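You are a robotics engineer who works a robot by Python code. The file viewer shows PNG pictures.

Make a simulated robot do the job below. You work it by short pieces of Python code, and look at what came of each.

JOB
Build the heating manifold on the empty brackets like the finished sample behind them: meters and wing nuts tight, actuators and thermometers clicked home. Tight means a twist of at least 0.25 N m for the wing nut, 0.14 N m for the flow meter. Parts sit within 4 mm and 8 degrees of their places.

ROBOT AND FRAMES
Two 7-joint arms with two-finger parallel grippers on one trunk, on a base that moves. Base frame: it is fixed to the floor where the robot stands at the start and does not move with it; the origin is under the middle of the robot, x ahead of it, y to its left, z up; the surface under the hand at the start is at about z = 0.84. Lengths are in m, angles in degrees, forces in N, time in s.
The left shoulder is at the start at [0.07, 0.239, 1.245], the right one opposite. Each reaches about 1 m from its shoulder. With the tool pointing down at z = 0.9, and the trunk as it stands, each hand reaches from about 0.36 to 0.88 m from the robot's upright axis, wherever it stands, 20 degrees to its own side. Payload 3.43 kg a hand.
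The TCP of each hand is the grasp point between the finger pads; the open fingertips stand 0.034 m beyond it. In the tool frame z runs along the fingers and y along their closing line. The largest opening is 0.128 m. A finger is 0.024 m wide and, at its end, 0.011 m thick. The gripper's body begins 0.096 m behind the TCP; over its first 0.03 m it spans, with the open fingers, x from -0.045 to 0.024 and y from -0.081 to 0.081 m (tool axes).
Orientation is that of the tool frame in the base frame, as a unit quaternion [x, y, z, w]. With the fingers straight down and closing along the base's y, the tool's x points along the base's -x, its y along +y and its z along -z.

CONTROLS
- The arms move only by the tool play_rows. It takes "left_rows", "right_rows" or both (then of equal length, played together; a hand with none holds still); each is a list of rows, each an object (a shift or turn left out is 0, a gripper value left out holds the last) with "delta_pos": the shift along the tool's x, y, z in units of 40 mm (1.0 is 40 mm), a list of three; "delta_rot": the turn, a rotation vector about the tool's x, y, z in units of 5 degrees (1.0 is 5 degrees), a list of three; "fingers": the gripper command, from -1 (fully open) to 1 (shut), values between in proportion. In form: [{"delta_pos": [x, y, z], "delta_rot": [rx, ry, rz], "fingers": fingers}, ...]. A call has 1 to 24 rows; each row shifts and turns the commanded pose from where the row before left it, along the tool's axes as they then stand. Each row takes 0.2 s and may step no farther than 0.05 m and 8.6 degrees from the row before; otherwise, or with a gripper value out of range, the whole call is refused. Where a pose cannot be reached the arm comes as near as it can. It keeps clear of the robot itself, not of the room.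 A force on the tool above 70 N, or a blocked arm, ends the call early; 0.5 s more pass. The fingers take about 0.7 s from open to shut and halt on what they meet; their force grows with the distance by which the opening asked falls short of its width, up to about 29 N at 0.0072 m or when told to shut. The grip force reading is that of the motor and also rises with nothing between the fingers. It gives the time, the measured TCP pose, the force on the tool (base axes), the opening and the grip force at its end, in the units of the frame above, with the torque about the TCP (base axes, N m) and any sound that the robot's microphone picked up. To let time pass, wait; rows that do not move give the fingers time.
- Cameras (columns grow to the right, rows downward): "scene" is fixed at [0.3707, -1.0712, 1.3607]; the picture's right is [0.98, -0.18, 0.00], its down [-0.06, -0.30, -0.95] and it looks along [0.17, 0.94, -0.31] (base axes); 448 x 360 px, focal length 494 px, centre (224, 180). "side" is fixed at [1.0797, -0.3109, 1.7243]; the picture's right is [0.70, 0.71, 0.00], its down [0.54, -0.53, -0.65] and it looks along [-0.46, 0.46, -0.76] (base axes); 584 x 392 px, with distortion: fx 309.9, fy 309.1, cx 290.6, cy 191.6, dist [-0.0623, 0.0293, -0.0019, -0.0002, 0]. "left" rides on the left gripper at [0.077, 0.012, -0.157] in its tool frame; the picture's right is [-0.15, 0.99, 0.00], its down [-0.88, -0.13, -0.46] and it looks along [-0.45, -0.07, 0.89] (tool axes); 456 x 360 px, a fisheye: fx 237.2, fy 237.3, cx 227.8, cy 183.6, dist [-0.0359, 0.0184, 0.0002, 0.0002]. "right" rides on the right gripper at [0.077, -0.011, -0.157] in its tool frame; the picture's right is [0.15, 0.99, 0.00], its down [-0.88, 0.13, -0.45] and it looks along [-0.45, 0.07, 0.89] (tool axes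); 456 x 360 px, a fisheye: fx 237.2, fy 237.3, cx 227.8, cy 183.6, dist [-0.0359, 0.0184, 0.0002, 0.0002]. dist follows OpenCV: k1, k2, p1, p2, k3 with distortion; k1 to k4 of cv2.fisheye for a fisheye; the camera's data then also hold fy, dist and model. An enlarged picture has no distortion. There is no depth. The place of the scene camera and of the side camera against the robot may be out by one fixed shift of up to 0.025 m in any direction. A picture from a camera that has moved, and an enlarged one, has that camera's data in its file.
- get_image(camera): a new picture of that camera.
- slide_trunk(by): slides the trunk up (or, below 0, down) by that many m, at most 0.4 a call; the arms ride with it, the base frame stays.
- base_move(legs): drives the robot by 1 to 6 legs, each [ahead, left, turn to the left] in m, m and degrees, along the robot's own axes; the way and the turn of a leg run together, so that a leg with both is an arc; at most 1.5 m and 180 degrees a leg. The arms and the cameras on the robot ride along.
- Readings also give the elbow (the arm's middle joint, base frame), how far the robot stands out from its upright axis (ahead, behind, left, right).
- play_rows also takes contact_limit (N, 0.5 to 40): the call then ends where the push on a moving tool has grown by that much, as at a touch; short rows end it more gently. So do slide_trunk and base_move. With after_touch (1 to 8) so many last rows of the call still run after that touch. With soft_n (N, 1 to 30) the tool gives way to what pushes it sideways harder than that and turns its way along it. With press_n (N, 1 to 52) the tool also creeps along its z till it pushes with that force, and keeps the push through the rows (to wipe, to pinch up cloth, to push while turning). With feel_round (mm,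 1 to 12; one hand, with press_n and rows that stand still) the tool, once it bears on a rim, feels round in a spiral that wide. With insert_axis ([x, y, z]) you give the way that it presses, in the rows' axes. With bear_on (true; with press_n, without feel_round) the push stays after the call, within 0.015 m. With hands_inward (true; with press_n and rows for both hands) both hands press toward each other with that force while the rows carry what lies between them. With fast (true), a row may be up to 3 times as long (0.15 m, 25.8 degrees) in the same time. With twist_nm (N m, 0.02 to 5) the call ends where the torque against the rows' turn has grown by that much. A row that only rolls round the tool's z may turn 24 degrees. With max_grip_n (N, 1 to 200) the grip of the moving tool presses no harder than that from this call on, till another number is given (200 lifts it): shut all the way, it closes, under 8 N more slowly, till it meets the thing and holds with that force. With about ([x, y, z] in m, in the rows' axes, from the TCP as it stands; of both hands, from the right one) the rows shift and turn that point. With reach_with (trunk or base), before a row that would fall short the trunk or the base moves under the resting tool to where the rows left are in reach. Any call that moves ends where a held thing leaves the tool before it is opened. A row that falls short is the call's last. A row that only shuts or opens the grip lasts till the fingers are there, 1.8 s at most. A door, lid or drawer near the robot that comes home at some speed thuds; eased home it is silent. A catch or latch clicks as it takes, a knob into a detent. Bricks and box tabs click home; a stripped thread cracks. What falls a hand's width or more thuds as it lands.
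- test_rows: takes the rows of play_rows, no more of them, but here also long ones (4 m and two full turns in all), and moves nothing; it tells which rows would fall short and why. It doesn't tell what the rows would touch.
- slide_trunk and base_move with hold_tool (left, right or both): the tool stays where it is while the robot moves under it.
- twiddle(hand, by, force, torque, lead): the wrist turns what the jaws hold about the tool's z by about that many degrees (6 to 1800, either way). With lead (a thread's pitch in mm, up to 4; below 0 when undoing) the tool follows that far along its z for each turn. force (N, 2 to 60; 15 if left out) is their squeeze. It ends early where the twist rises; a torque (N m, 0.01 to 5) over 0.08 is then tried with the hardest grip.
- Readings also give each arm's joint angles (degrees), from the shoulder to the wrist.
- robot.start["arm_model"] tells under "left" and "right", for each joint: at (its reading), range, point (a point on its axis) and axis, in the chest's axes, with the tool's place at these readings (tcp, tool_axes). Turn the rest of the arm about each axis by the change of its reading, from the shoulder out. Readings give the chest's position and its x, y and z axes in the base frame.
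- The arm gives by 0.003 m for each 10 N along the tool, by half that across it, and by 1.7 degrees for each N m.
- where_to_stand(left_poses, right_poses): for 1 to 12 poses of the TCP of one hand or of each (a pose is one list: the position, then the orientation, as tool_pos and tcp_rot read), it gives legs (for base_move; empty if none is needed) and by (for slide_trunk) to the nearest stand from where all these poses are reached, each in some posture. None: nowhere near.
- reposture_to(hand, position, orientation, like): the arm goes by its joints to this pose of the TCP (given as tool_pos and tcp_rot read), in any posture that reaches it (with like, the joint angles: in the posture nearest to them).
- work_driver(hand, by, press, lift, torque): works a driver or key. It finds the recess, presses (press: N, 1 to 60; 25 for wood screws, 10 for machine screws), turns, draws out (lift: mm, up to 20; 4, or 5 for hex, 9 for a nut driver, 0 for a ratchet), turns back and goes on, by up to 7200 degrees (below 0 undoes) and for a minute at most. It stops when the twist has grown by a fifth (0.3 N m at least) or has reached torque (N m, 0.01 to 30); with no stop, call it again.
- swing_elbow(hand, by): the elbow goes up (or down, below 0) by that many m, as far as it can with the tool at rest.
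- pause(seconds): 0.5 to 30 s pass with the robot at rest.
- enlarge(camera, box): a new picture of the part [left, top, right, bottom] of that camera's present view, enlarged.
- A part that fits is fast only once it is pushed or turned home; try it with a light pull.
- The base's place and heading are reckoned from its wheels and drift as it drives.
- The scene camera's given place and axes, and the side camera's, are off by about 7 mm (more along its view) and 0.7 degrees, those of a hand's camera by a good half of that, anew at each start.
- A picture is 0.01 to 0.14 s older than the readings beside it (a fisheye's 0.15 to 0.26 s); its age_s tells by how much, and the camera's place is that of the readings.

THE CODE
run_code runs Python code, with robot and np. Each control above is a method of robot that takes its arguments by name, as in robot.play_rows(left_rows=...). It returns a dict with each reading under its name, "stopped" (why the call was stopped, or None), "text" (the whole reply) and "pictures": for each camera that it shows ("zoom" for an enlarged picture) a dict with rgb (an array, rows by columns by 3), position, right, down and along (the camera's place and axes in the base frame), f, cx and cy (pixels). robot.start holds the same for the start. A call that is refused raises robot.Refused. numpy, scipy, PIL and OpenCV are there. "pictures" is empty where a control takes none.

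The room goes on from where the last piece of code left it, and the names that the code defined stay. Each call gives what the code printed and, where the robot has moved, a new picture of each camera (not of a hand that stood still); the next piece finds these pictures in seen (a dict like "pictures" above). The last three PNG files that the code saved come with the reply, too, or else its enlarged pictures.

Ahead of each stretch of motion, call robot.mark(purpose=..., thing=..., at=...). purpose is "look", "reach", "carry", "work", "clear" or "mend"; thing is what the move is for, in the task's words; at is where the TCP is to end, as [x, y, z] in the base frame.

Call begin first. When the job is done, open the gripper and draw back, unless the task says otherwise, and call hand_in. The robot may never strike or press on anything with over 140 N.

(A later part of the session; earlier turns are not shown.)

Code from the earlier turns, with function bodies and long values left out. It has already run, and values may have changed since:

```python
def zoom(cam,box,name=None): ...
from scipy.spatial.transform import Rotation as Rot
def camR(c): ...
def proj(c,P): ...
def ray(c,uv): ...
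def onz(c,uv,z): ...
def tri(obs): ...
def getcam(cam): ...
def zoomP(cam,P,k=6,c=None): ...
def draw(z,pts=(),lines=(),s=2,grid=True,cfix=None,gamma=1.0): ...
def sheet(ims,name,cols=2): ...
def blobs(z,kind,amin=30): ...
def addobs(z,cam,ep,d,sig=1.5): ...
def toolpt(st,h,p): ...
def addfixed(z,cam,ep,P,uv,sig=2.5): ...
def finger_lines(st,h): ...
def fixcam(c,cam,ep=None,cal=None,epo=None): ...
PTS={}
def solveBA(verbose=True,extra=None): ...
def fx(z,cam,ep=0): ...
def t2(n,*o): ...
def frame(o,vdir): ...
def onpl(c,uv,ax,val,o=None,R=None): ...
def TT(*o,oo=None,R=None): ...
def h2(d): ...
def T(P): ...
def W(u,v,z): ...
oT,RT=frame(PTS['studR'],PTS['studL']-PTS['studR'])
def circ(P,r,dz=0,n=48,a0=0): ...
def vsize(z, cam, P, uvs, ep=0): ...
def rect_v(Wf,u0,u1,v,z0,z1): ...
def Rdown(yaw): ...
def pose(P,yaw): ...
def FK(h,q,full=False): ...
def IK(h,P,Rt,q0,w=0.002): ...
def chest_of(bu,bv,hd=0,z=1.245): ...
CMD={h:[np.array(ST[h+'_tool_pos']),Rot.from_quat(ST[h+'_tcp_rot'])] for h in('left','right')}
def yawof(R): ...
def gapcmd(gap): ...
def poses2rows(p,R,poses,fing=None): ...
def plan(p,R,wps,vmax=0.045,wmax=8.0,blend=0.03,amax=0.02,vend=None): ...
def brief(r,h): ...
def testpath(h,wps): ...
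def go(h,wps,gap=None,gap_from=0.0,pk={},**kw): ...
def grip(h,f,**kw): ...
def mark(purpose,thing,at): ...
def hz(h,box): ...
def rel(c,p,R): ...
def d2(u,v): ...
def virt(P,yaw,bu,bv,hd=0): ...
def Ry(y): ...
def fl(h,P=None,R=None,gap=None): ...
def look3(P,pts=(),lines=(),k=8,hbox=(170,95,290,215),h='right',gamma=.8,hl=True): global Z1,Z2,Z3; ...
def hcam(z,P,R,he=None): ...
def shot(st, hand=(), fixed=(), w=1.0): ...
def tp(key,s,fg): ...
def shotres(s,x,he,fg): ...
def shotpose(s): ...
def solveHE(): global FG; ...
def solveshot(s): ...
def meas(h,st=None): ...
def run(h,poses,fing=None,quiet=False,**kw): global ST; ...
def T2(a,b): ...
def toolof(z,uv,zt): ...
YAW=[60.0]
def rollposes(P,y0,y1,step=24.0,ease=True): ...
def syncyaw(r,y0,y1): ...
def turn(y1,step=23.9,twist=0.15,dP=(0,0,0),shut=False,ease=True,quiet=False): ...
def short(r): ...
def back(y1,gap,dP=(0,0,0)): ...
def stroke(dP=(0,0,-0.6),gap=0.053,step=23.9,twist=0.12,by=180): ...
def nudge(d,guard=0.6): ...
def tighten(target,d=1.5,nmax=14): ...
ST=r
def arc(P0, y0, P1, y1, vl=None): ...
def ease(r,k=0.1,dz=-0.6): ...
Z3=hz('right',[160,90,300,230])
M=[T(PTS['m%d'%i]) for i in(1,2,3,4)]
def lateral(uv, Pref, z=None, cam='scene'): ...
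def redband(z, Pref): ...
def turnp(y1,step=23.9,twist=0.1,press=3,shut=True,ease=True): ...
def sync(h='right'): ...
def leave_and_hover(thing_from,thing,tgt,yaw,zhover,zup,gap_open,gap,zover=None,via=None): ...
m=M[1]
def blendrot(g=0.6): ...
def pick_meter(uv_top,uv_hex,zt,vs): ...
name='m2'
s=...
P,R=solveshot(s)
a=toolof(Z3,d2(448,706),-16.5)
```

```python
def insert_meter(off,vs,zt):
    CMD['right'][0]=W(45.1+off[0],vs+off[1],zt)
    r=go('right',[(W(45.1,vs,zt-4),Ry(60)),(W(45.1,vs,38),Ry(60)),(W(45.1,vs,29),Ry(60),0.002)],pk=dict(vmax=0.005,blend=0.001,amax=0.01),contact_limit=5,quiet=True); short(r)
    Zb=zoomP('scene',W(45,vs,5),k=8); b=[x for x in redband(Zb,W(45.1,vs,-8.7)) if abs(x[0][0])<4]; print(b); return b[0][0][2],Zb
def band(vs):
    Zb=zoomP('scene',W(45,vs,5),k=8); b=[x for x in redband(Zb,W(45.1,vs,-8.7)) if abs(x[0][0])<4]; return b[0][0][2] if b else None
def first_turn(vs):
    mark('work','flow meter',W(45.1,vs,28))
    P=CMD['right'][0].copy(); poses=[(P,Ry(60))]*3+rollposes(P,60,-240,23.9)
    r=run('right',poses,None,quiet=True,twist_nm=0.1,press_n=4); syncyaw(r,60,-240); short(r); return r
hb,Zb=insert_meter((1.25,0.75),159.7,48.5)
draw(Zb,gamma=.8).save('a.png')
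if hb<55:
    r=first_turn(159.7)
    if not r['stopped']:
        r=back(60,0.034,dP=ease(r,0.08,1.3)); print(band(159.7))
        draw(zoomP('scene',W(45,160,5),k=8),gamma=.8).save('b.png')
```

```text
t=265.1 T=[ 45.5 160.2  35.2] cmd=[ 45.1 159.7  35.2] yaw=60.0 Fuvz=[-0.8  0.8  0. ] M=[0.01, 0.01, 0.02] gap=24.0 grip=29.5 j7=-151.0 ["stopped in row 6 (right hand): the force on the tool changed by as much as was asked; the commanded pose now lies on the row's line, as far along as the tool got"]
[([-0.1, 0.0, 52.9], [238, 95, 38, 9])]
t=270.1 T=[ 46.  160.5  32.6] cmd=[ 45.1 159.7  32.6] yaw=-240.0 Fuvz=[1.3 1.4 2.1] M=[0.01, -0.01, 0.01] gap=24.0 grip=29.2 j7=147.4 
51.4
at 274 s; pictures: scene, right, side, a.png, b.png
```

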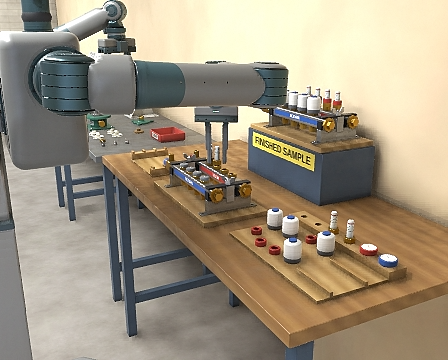

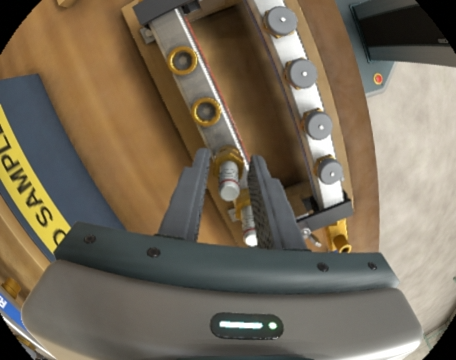

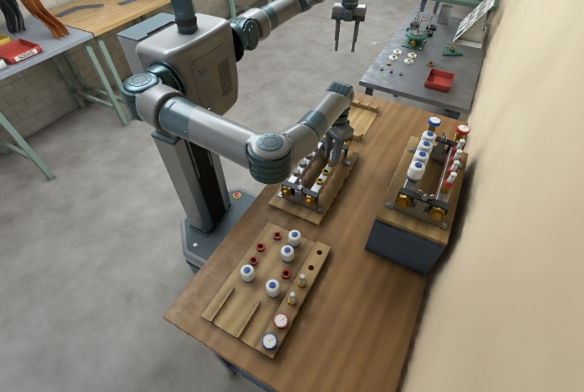

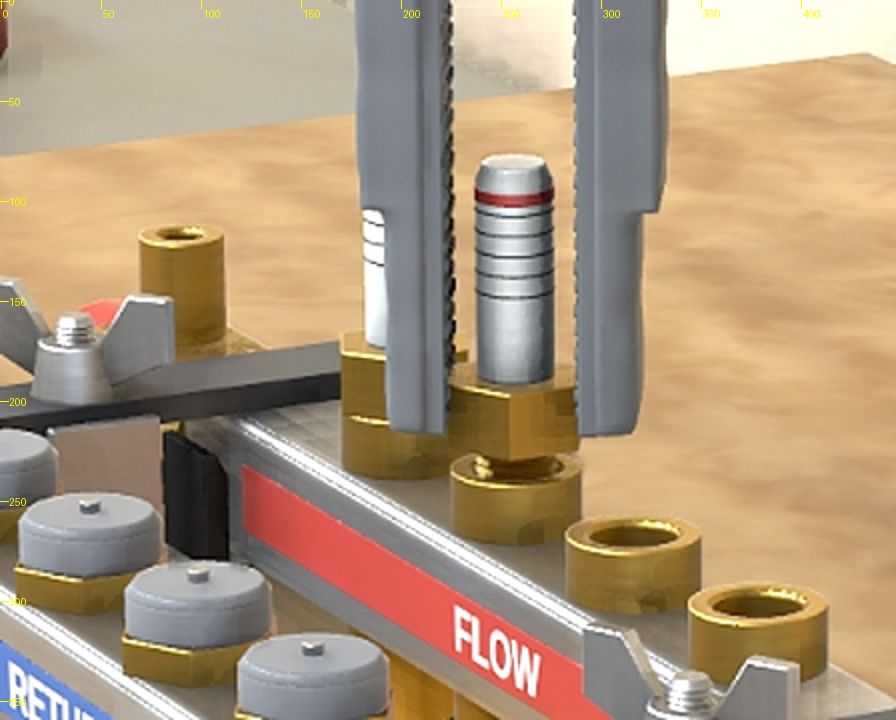

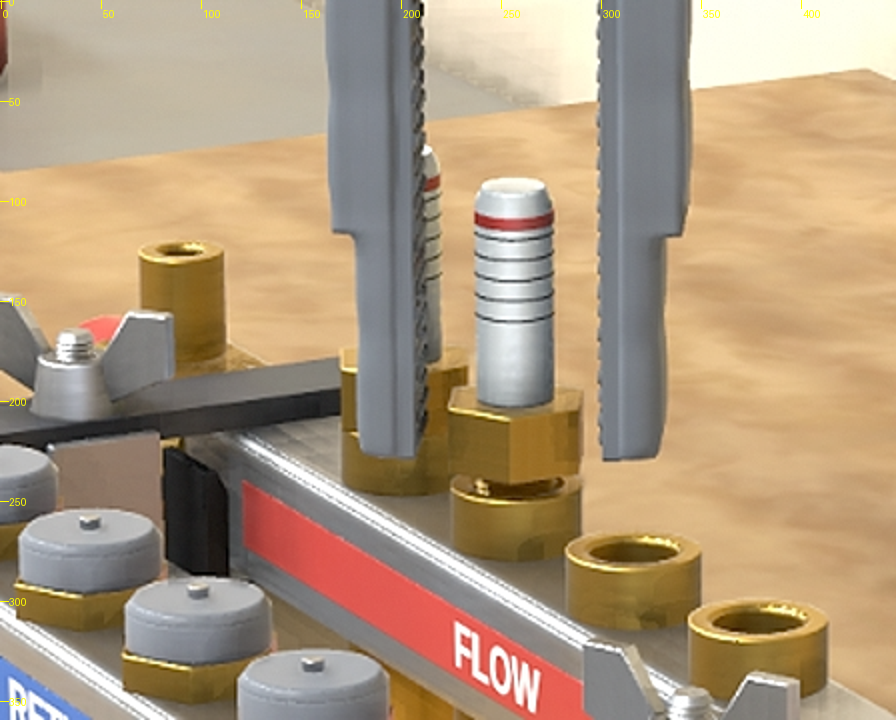

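```python
def finish_meter(vs,n=2):
    for i in range(n):
        r=turnp(-240,twist=0.09)
        if r['stopped']: return r
        r=back(60,0.034,dP=ease(r,0.08,0.9)); hb=band(vs); print('band',hb)
    run('right',[tuple(CMD['right'])],[1.0],quiet=True)
    P=CMD['right'][0].copy(); ys=60-np.cumsum([10,18,18,18,16,14,10]+[7]*17)
    r=run('right',[(P,Ry(y)) for y in ys],None,quiet=True,twist_nm=0.09,press_n=3); syncyaw(r,60,ys[-1]); short(r); return r
r=finish_meter(159.7)
if r['stopped']:
    r=nudge(9,guard=0.4)
    if r['right_ft_torque'][2]<0.215: tighten(0.215,d=4,nmax=4)
look3(W(45,160,5),pts=[PTS['F3']],hl=False,hbox=(150,70,310,230)); print(band(159.7))
```

```text
t=279.1 T=[ 46.3 161.2  32.1] cmd=[ 45.2 159.8  32.1] yaw=-240.0 Fuvz=[ 3.3 -0.1  3. ] M=[0.01, 0.03, 0.02] gap=24.1 grip=29.2 j7=148.1 
band 50.0
t=288.1 T=[ 46.1 160.   30.9] cmd=[ 45.5 159.8  30.9] yaw=-240.0 Fuvz=[3.1 1.6 1.8] M=[0.02, -0.02, 0.02] gap=24.0 grip=28.7 j7=147.7 
band 48.5
t=296.7 T=[ 45.  161.6  28.6] cmd=[ 45.7 159.9  28.6] yaw=-103.6 Fuvz=[ 0.1  3.3 -0.2] M=[0.04, -0.01, -0.15] gap=23.9 grip=29.1 j7=12.0 ['stopped in row 18 (right hand): the torque grew by the amount asked; the commanded pose is now the measured one']
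t=297.8 T=[ 45.  161.6  28.5] cmd=[ 45.7 159.9  28.6] yaw=-112.6 Fuvz=[2.9 1.7 0.1] M=[0.02, 0.02, 0.24] gap=23.9 grip=28.9 j7=19.7 
47.6
at 298 s; pictures: scene, right, side, a.png, b.png, c.png
```

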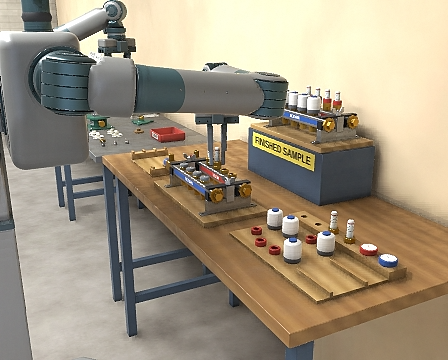

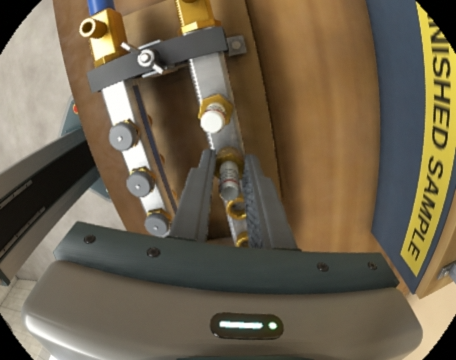

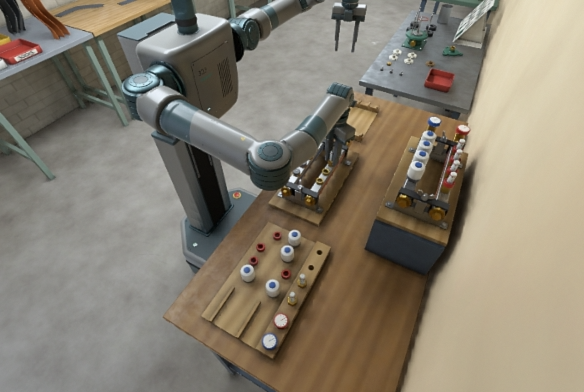

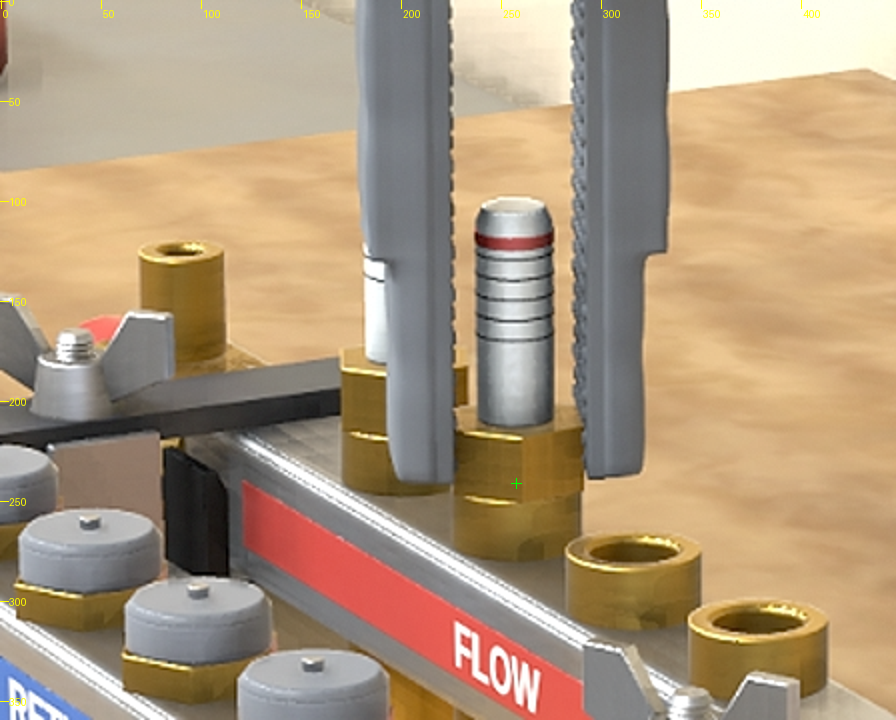

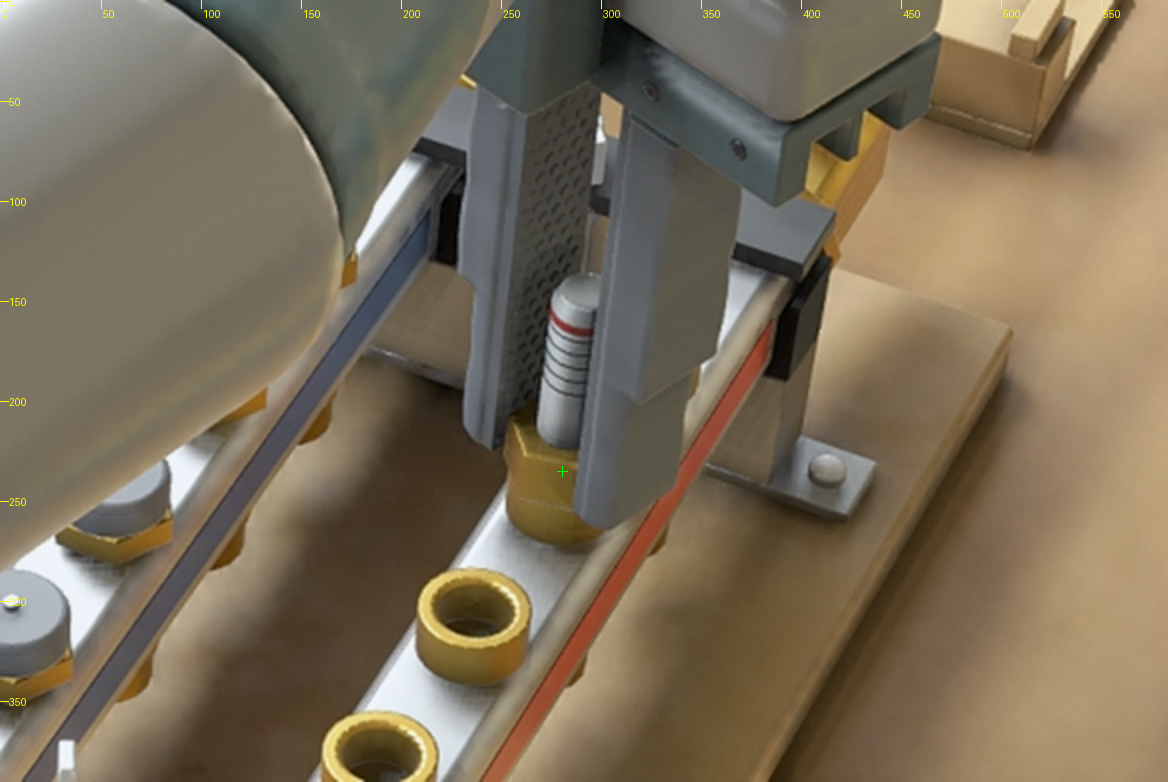

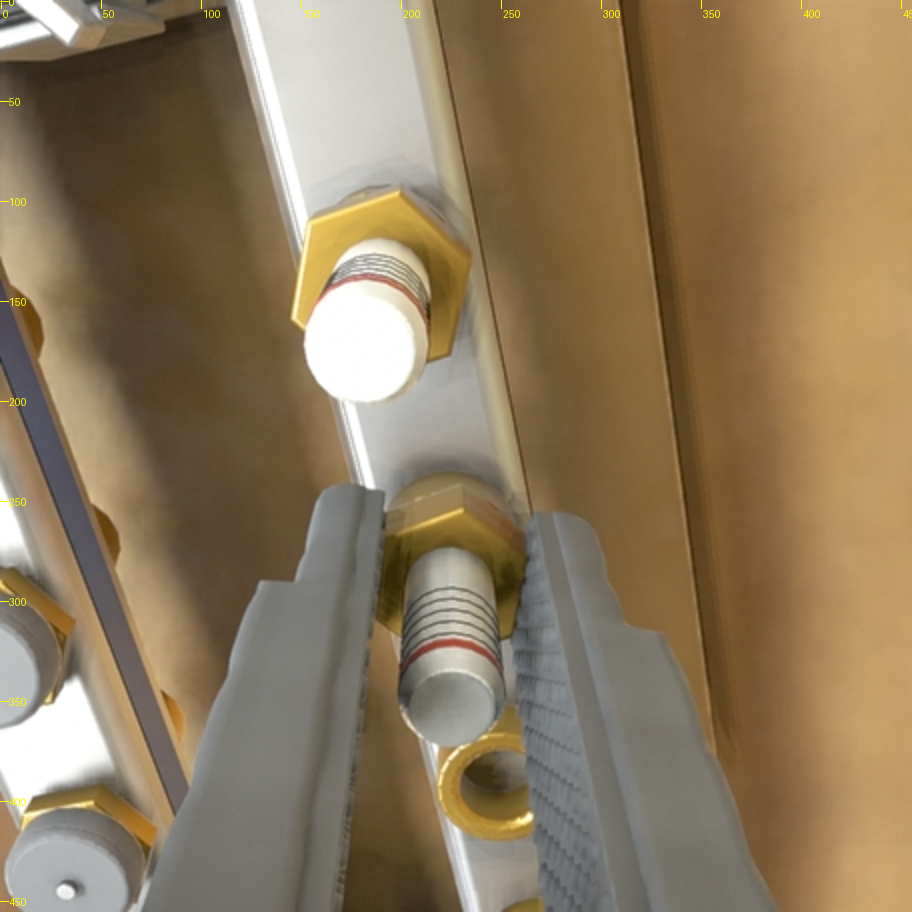

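```python
m=M[2]
r=leave_and_hover('flow meter','flow meter',m,-60,-36,112,0.037,0.037,zover=50); print(r['right_elbow'],r['chest position'])
look3(W(m[0],m[1],-60),pts=[PTS['m3']],lines=fl('right'),hl=False,hbox=(160,90,300,230))
```

```text
t=302.8 right T=[ 151.6 -274.2  -35.9] yaw=-60.1 tilt=[-0.02  0.26] F=[0.9, -1.2, 0.2] M=[-0.01, 0.01, 0.01] gap=37.2 grip=0.1 q=[76.6, 50.4, -84.0, 89.0, -98.4, 85.0, -81.6]
    ["right joints allow a turn about the tool's z of: [250.0, -90.0]"]
    err vs cmd [ 2.4 -0.1  0.1] [ 0.26  0.02 -0.07] rows 16
[0.6032, -0.2711, 1.183] [0.1058, 0.1531, 1.2475]
at 303 s; pictures: scene, right, side, a.png, b.png, c.png
```

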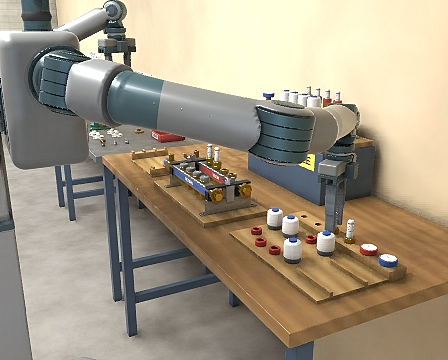

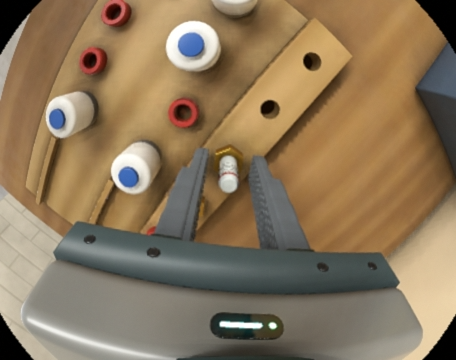

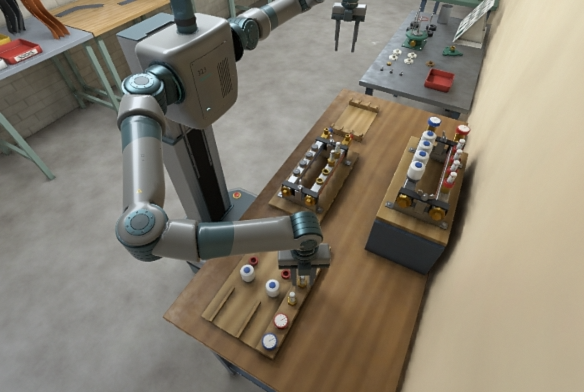

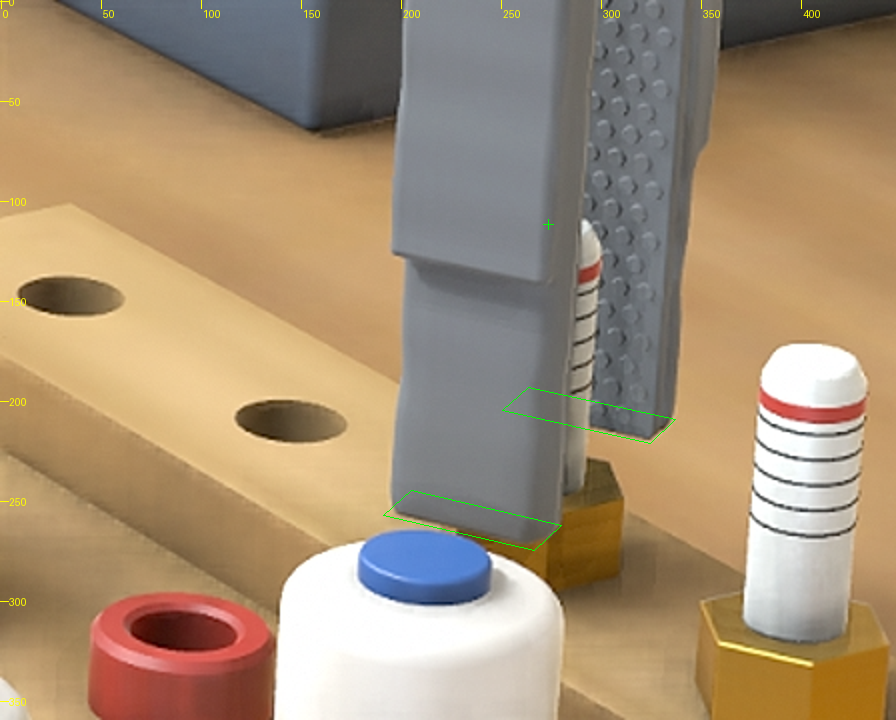

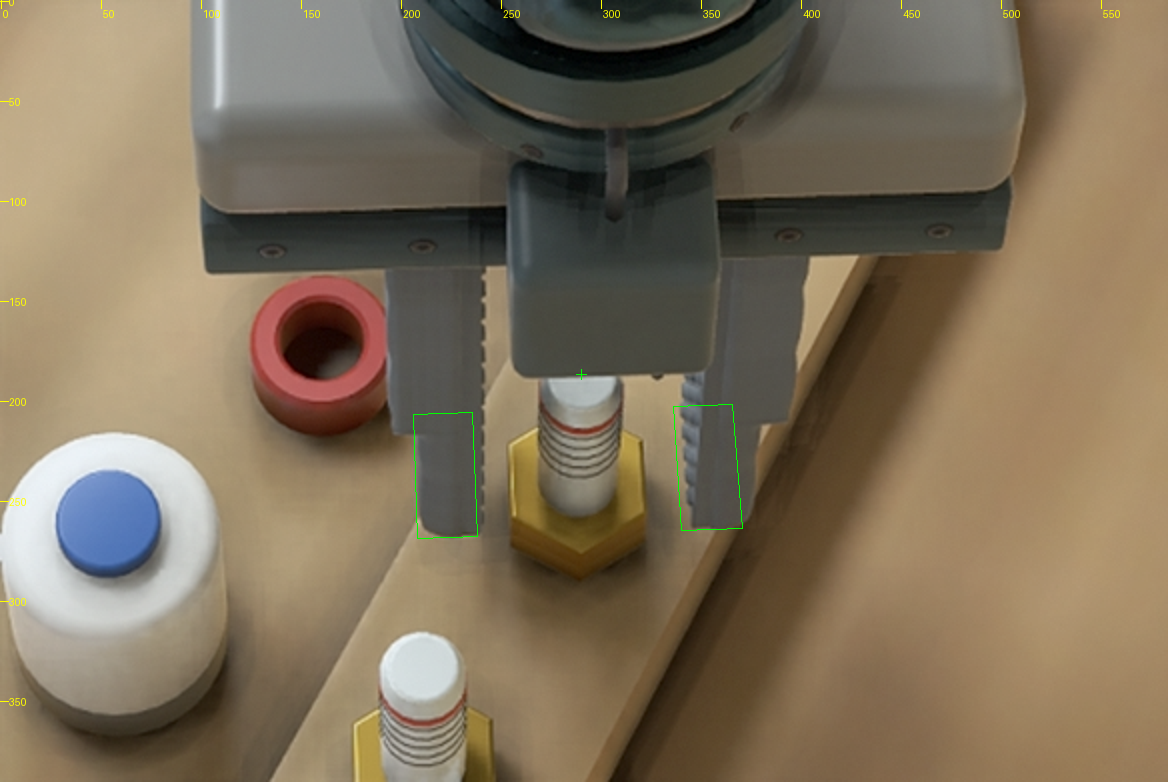

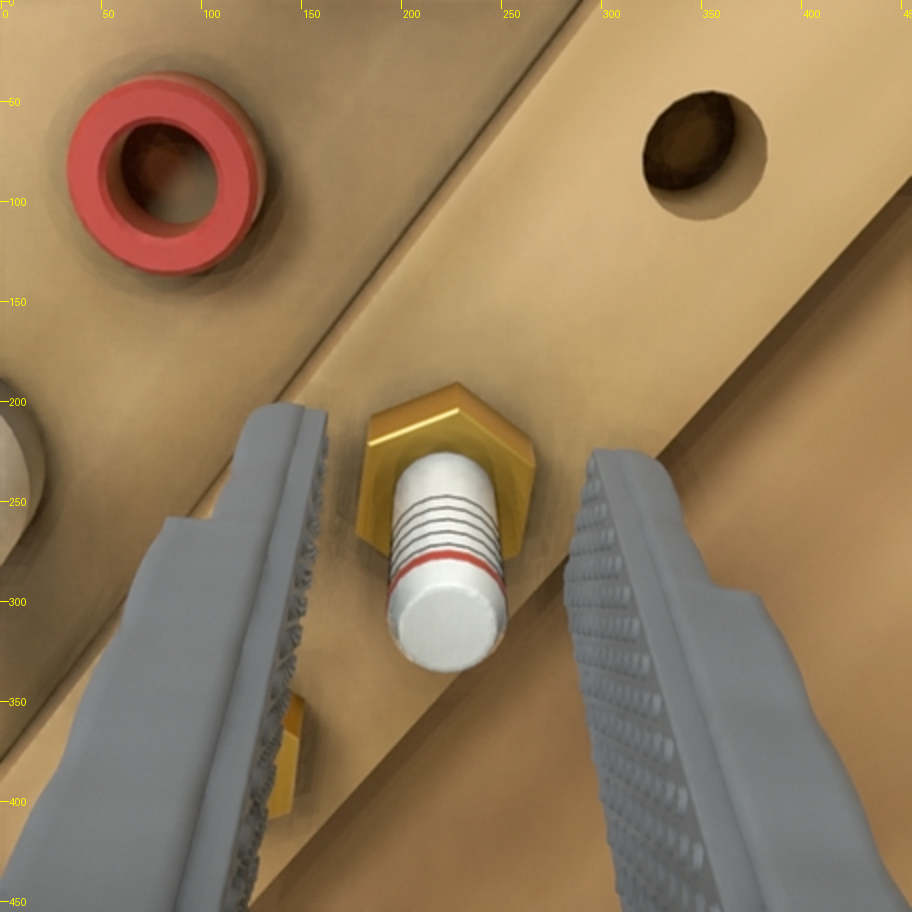

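```python
name='m3'; pick_meter((446,626),(459,409),-35.8,109.7)
```

```text
top [ 0.4445 -0.5965 -5.8   ] hex [-0.0073 -0.5259 36.2   ]
t=304.2 right T=[ 151.4 -273.2  -46.7] yaw=-59.1 tilt=[-0.19 -0.17] F=[-0.5, -0.6, 0.3] M=[0.03, 0.05, 0.0] gap=23.9 grip=29.0 q=[75.8, 49.9, -84.5, 88.3, -99.0, 84.6, -82.5]
    ["right joints allow a turn about the tool's z of: [260.0, -90.0]"]
    err vs cmd [ 2.1  0.9 -0.2] [-0.17  0.19  0.41] rows 4
t=309.1 right T=[ 45.8 109.8  47.7] yaw=60.2 tilt=[0. 0.] F=[0.3, 0.6, -0.4] M=[-0.02, 0.0, 0.01] gap=23.9 grip=29.1 q=[85.7, 14.9, -86.4, 102.8, -93.7, 93.3, -152.6]
    ["right joints allow a turn about the tool's z of: [330.0, -10.0]"]
    err vs cmd [ 0.6  0.1 -0.3] [0.   0.   0.19] rows 19
at 309 s; pictures: scene, right, side, a.png, b.png, c.png
```

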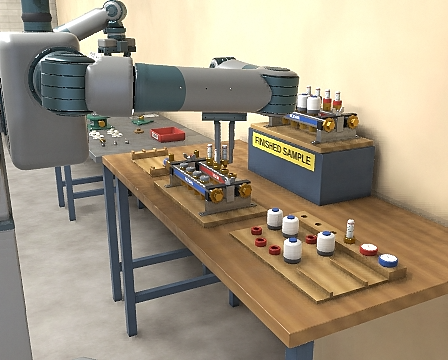

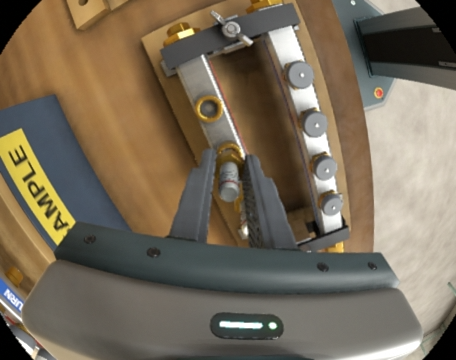

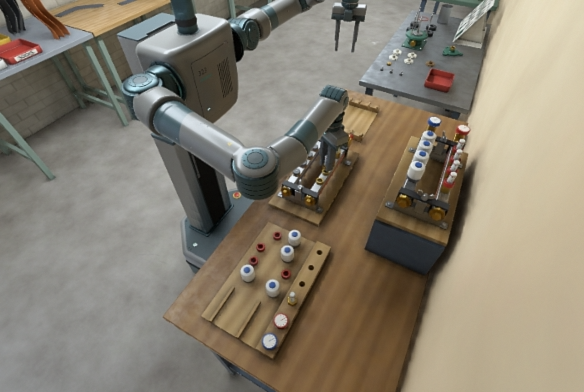

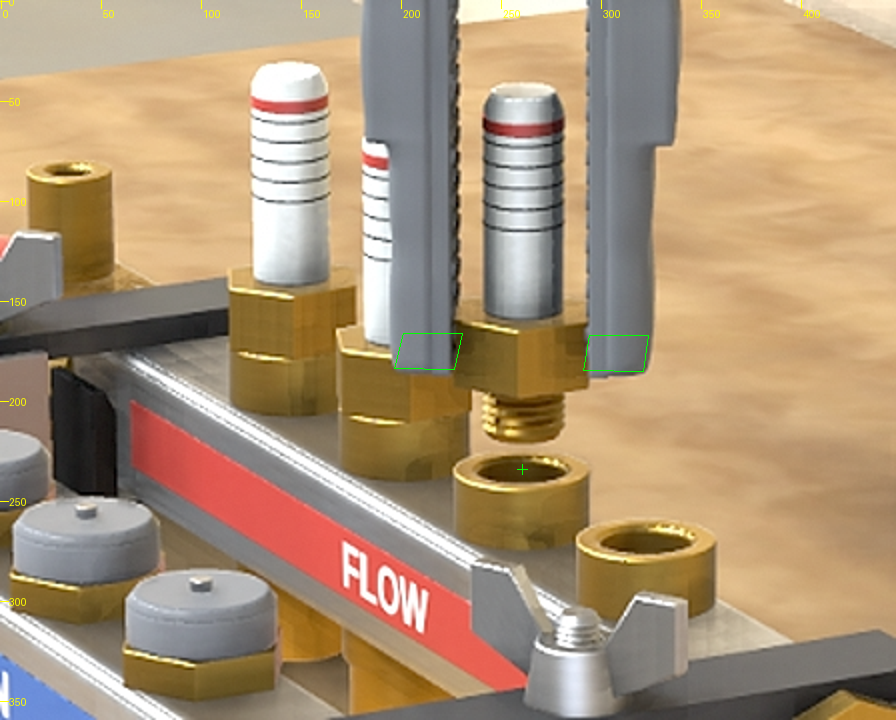

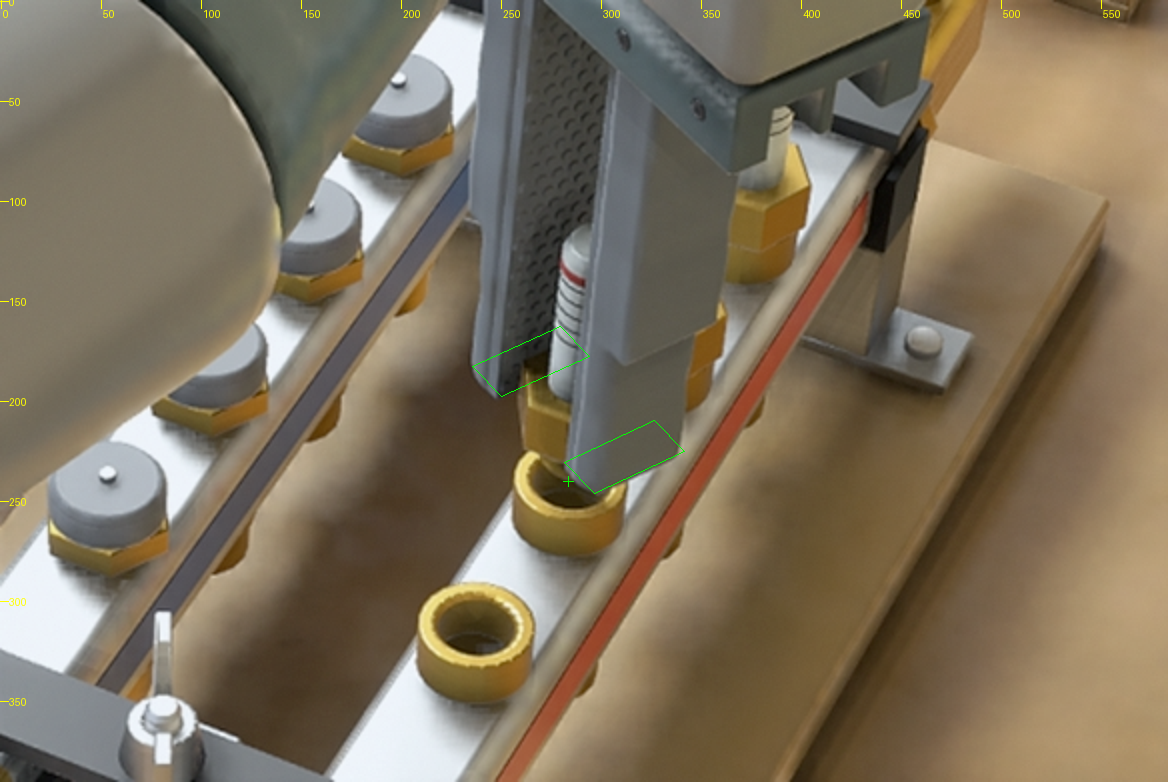

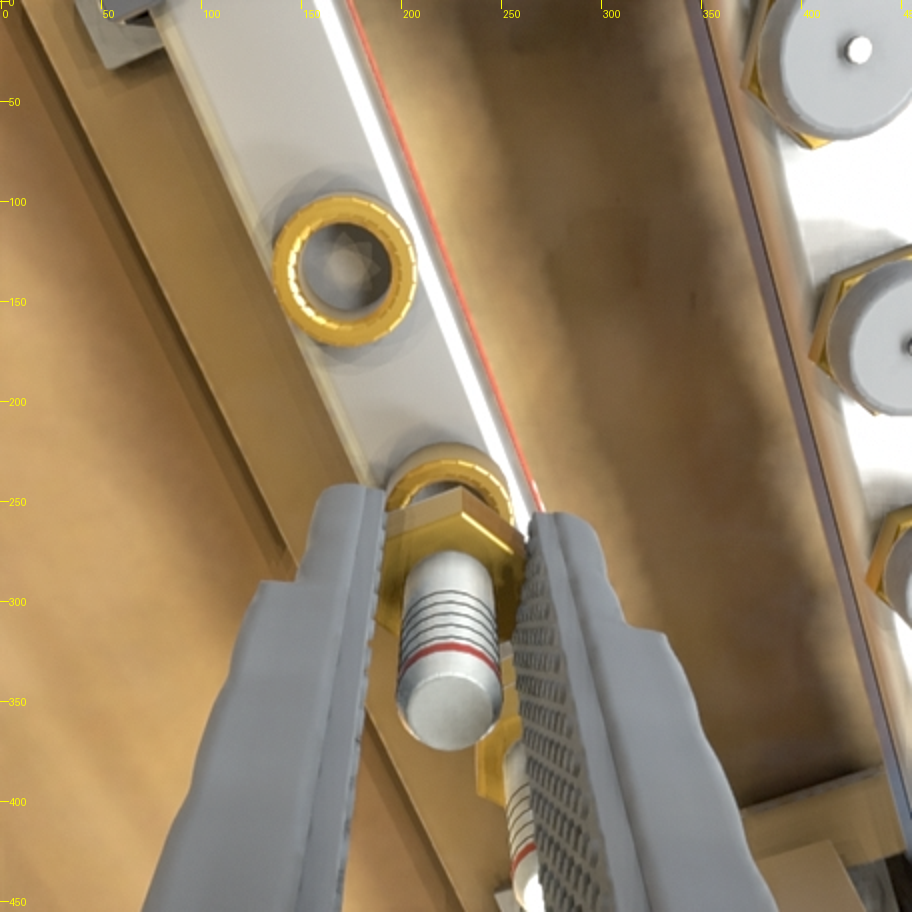

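```python
def screw_meter(off,vs,zt):
    hb,Zb=insert_meter(off,vs,zt)
    if hb>54.5: print('not in'); return
    r=first_turn(vs)
    if r['stopped']: return
    r=back(60,0.034,dP=ease(r,0.08,1.0)); h2_=band(vs); print('band',h2_)
    if h2_ is None or hb-h2_<1.0: print('did not sink'); return
    r=finish_meter(vs)
    if r['stopped'] and YAW[0]<-80 and YAW[0]>-130:
        r=nudge(10,guard=0.4)
        if r['right_ft_torque'][2]<0.215: tighten(0.215,d=4,nmax=4)
screw_meter((0.2,-0.2),109.7,47.2)
look3(W(45,110,5),pts=[PTS['F2']],hl=False,hbox=(150,70,310,230)); print(band(109.7))
```

```text
t=311.0 T=[ 45.4 109.3  34.1] cmd=[ 45.1 109.7  34.1] yaw=60.0 Fuvz=[ 0.   2.8 -0.4] M=[0.03, 0.0, -0.02] gap=23.9 grip=29.1 j7=-152.7 ["stopped in row 7 (right hand): the force on the tool changed by as much as was asked; the commanded pose now lies on the row's line, as far along as the tool got"]
[([-0.4, 0.2, 52.9], [241, 92, 39, 9])]
t=316.0 T=[ 47.1 110.4  32.3] cmd=[ 45.1 109.7  32.3] yaw=-240.0 Fuvz=[4.5 2.8 4.6] M=[-0.04, -0.2, 0.04] gap=23.9 grip=29.0 j7=145.1 
band 51.4
t=325.1 T=[ 45.9 111.   31.4] cmd=[ 45.5 109.9  31.4] yaw=-240.0 Fuvz=[4.3 0.8 3.2] M=[-0.01, -0.03, 0.0] gap=24.4 grip=28.9 j7=146.2 
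band 49.9
t=334.1 T=[ 46.3 110.6  29.5] cmd=[ 45.8 110.   29.5] yaw=-240.0 Fuvz=[2.6 3.7 2.5] M=[0.04, 0.0, 0.06] gap=24.1 grip=29.1 j7=146.3 
band 48.5
t=342.7 T=[ 45.7 112.4  28. ] cmd=[ 46.  110.3  28. ] yaw=-101.7 Fuvz=[ 0.   3.9 -0.6] M=[0.0, -0.01, -0.13] gap=24.1 grip=28.9 j7=8.8 ['stopped in row 17 (right hand): the torque grew by the amount asked; the commanded pose is now the measured one']
t=343.9 T=[ 45.8 112.5  27.9] cmd=[ 46.  110.3  28. ] yaw=-111.7 Fuvz=[ 0.5  2.5 -0.3] M=[0.01, -0.01, 0.21] gap=24.1 grip=29.2 j7=17.8 
t=344.7 T=[ 45.9 112.5  27.9] cmd=[ 46.  110.3  28. ] yaw=-115.7 Fuvz=[ 0.1  3.4 -0.3] M=[0.05, -0.06, 0.24] gap=24.1 grip=29.3 j7=21.9 
47.6
at 345 s; pictures: scene, right, side, a.png, b.png, c.png
```

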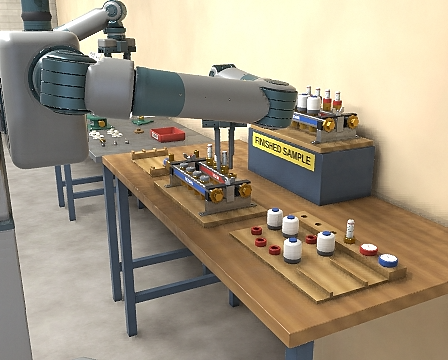

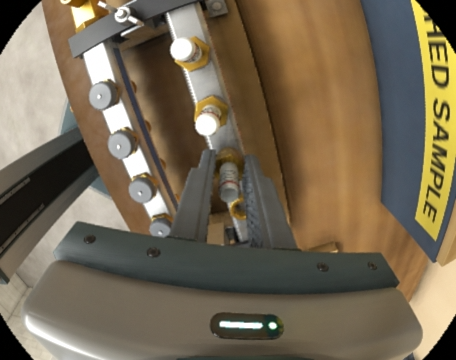

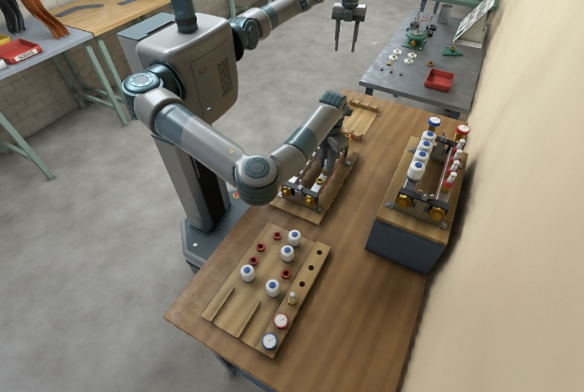

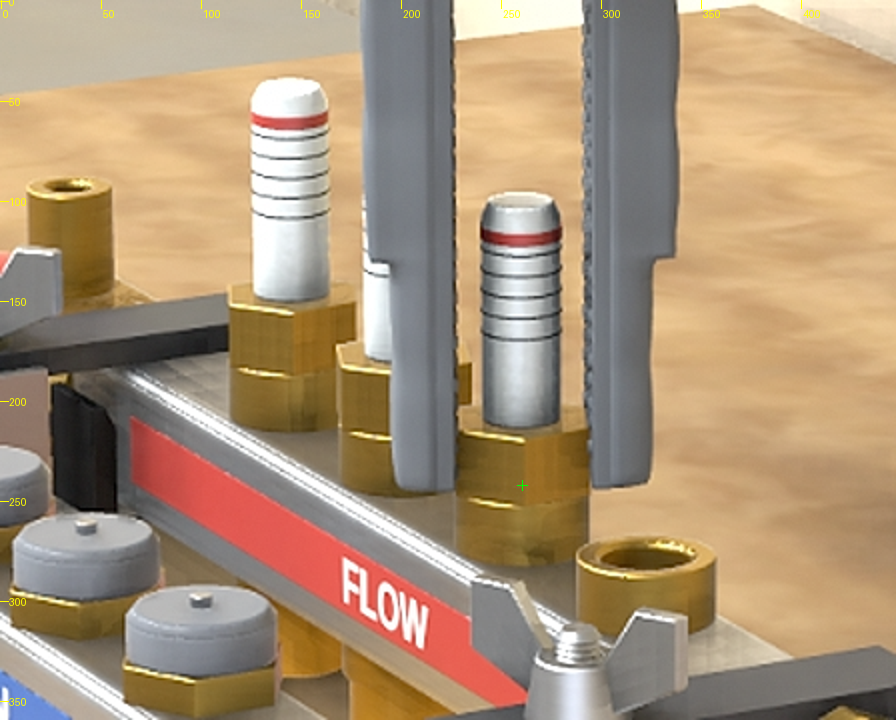

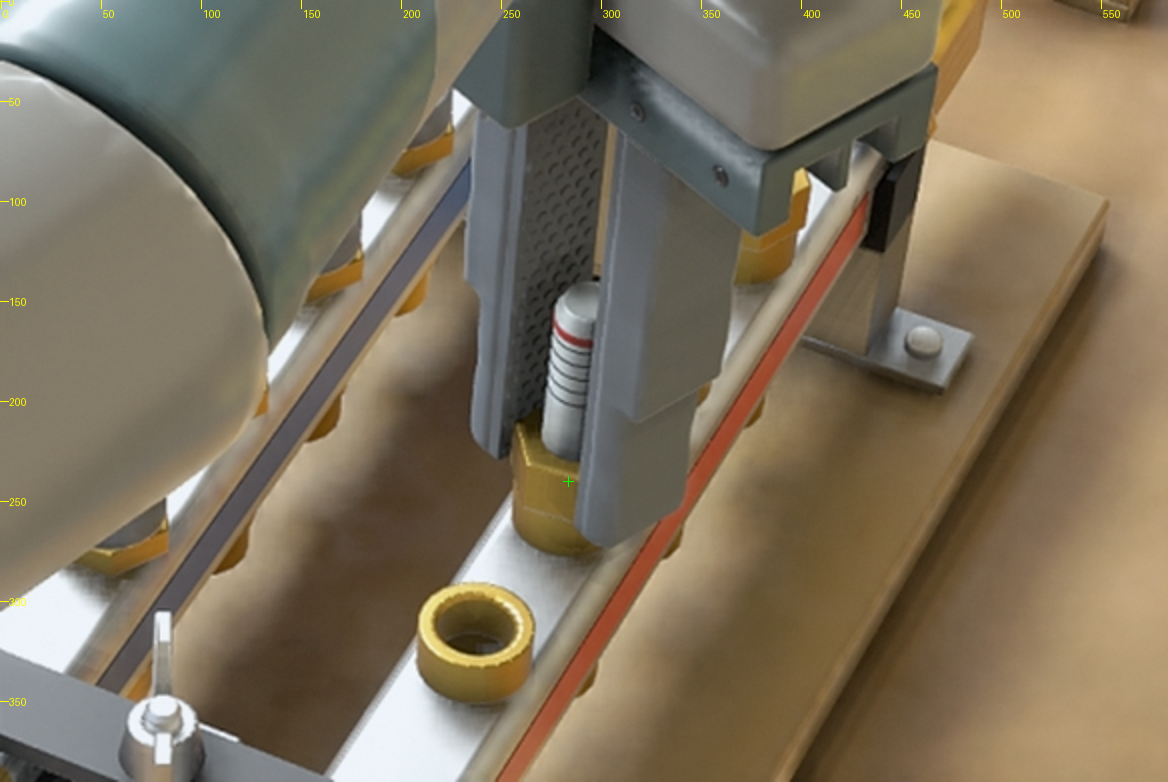

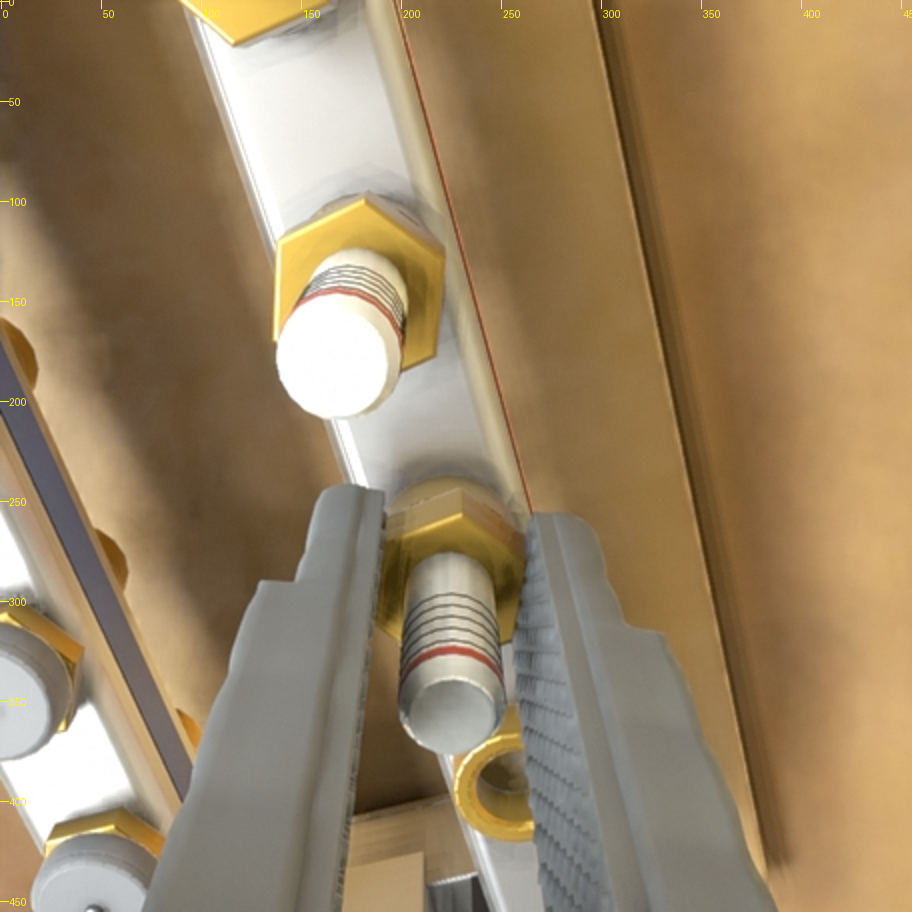

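```python
print(ST['right_elbow'])
m=M[3]
r=leave_and_hover('flow meter','flow meter',m,-60,-36,112,0.037,0.037,zover=50); print(r['right_elbow'],r['chest position'])
look3(W(m[0],m[1],-60),pts=[PTS['m4']],lines=fl('right'),hl=False,hbox=(160,90,300,230))
```

```text
[0.6619, -0.0122, 1.187]
t=349.8 right T=[ 152.9 -332.6  -35.5] yaw=-59.7 tilt=[0.08 0.21] F=[0.1, 0.6, -0.9] M=[-0.01, 0.01, 0.01] gap=37.0 grip=0.1 q=[74.2, 54.0, -80.5, 84.9, -98.8, 85.3, -89.9]
    ["right joints allow a turn about the tool's z of: [260.0, -80.0]"]
    err vs cmd [3.7 1.1 0.5] [ 0.21 -0.08  0.29] rows 16
[0.5881, -0.2965, 1.1778] [0.1061, 0.153, 1.2493]
at 350 s; pictures: scene, right, side, a.png, b.png, c.png
```

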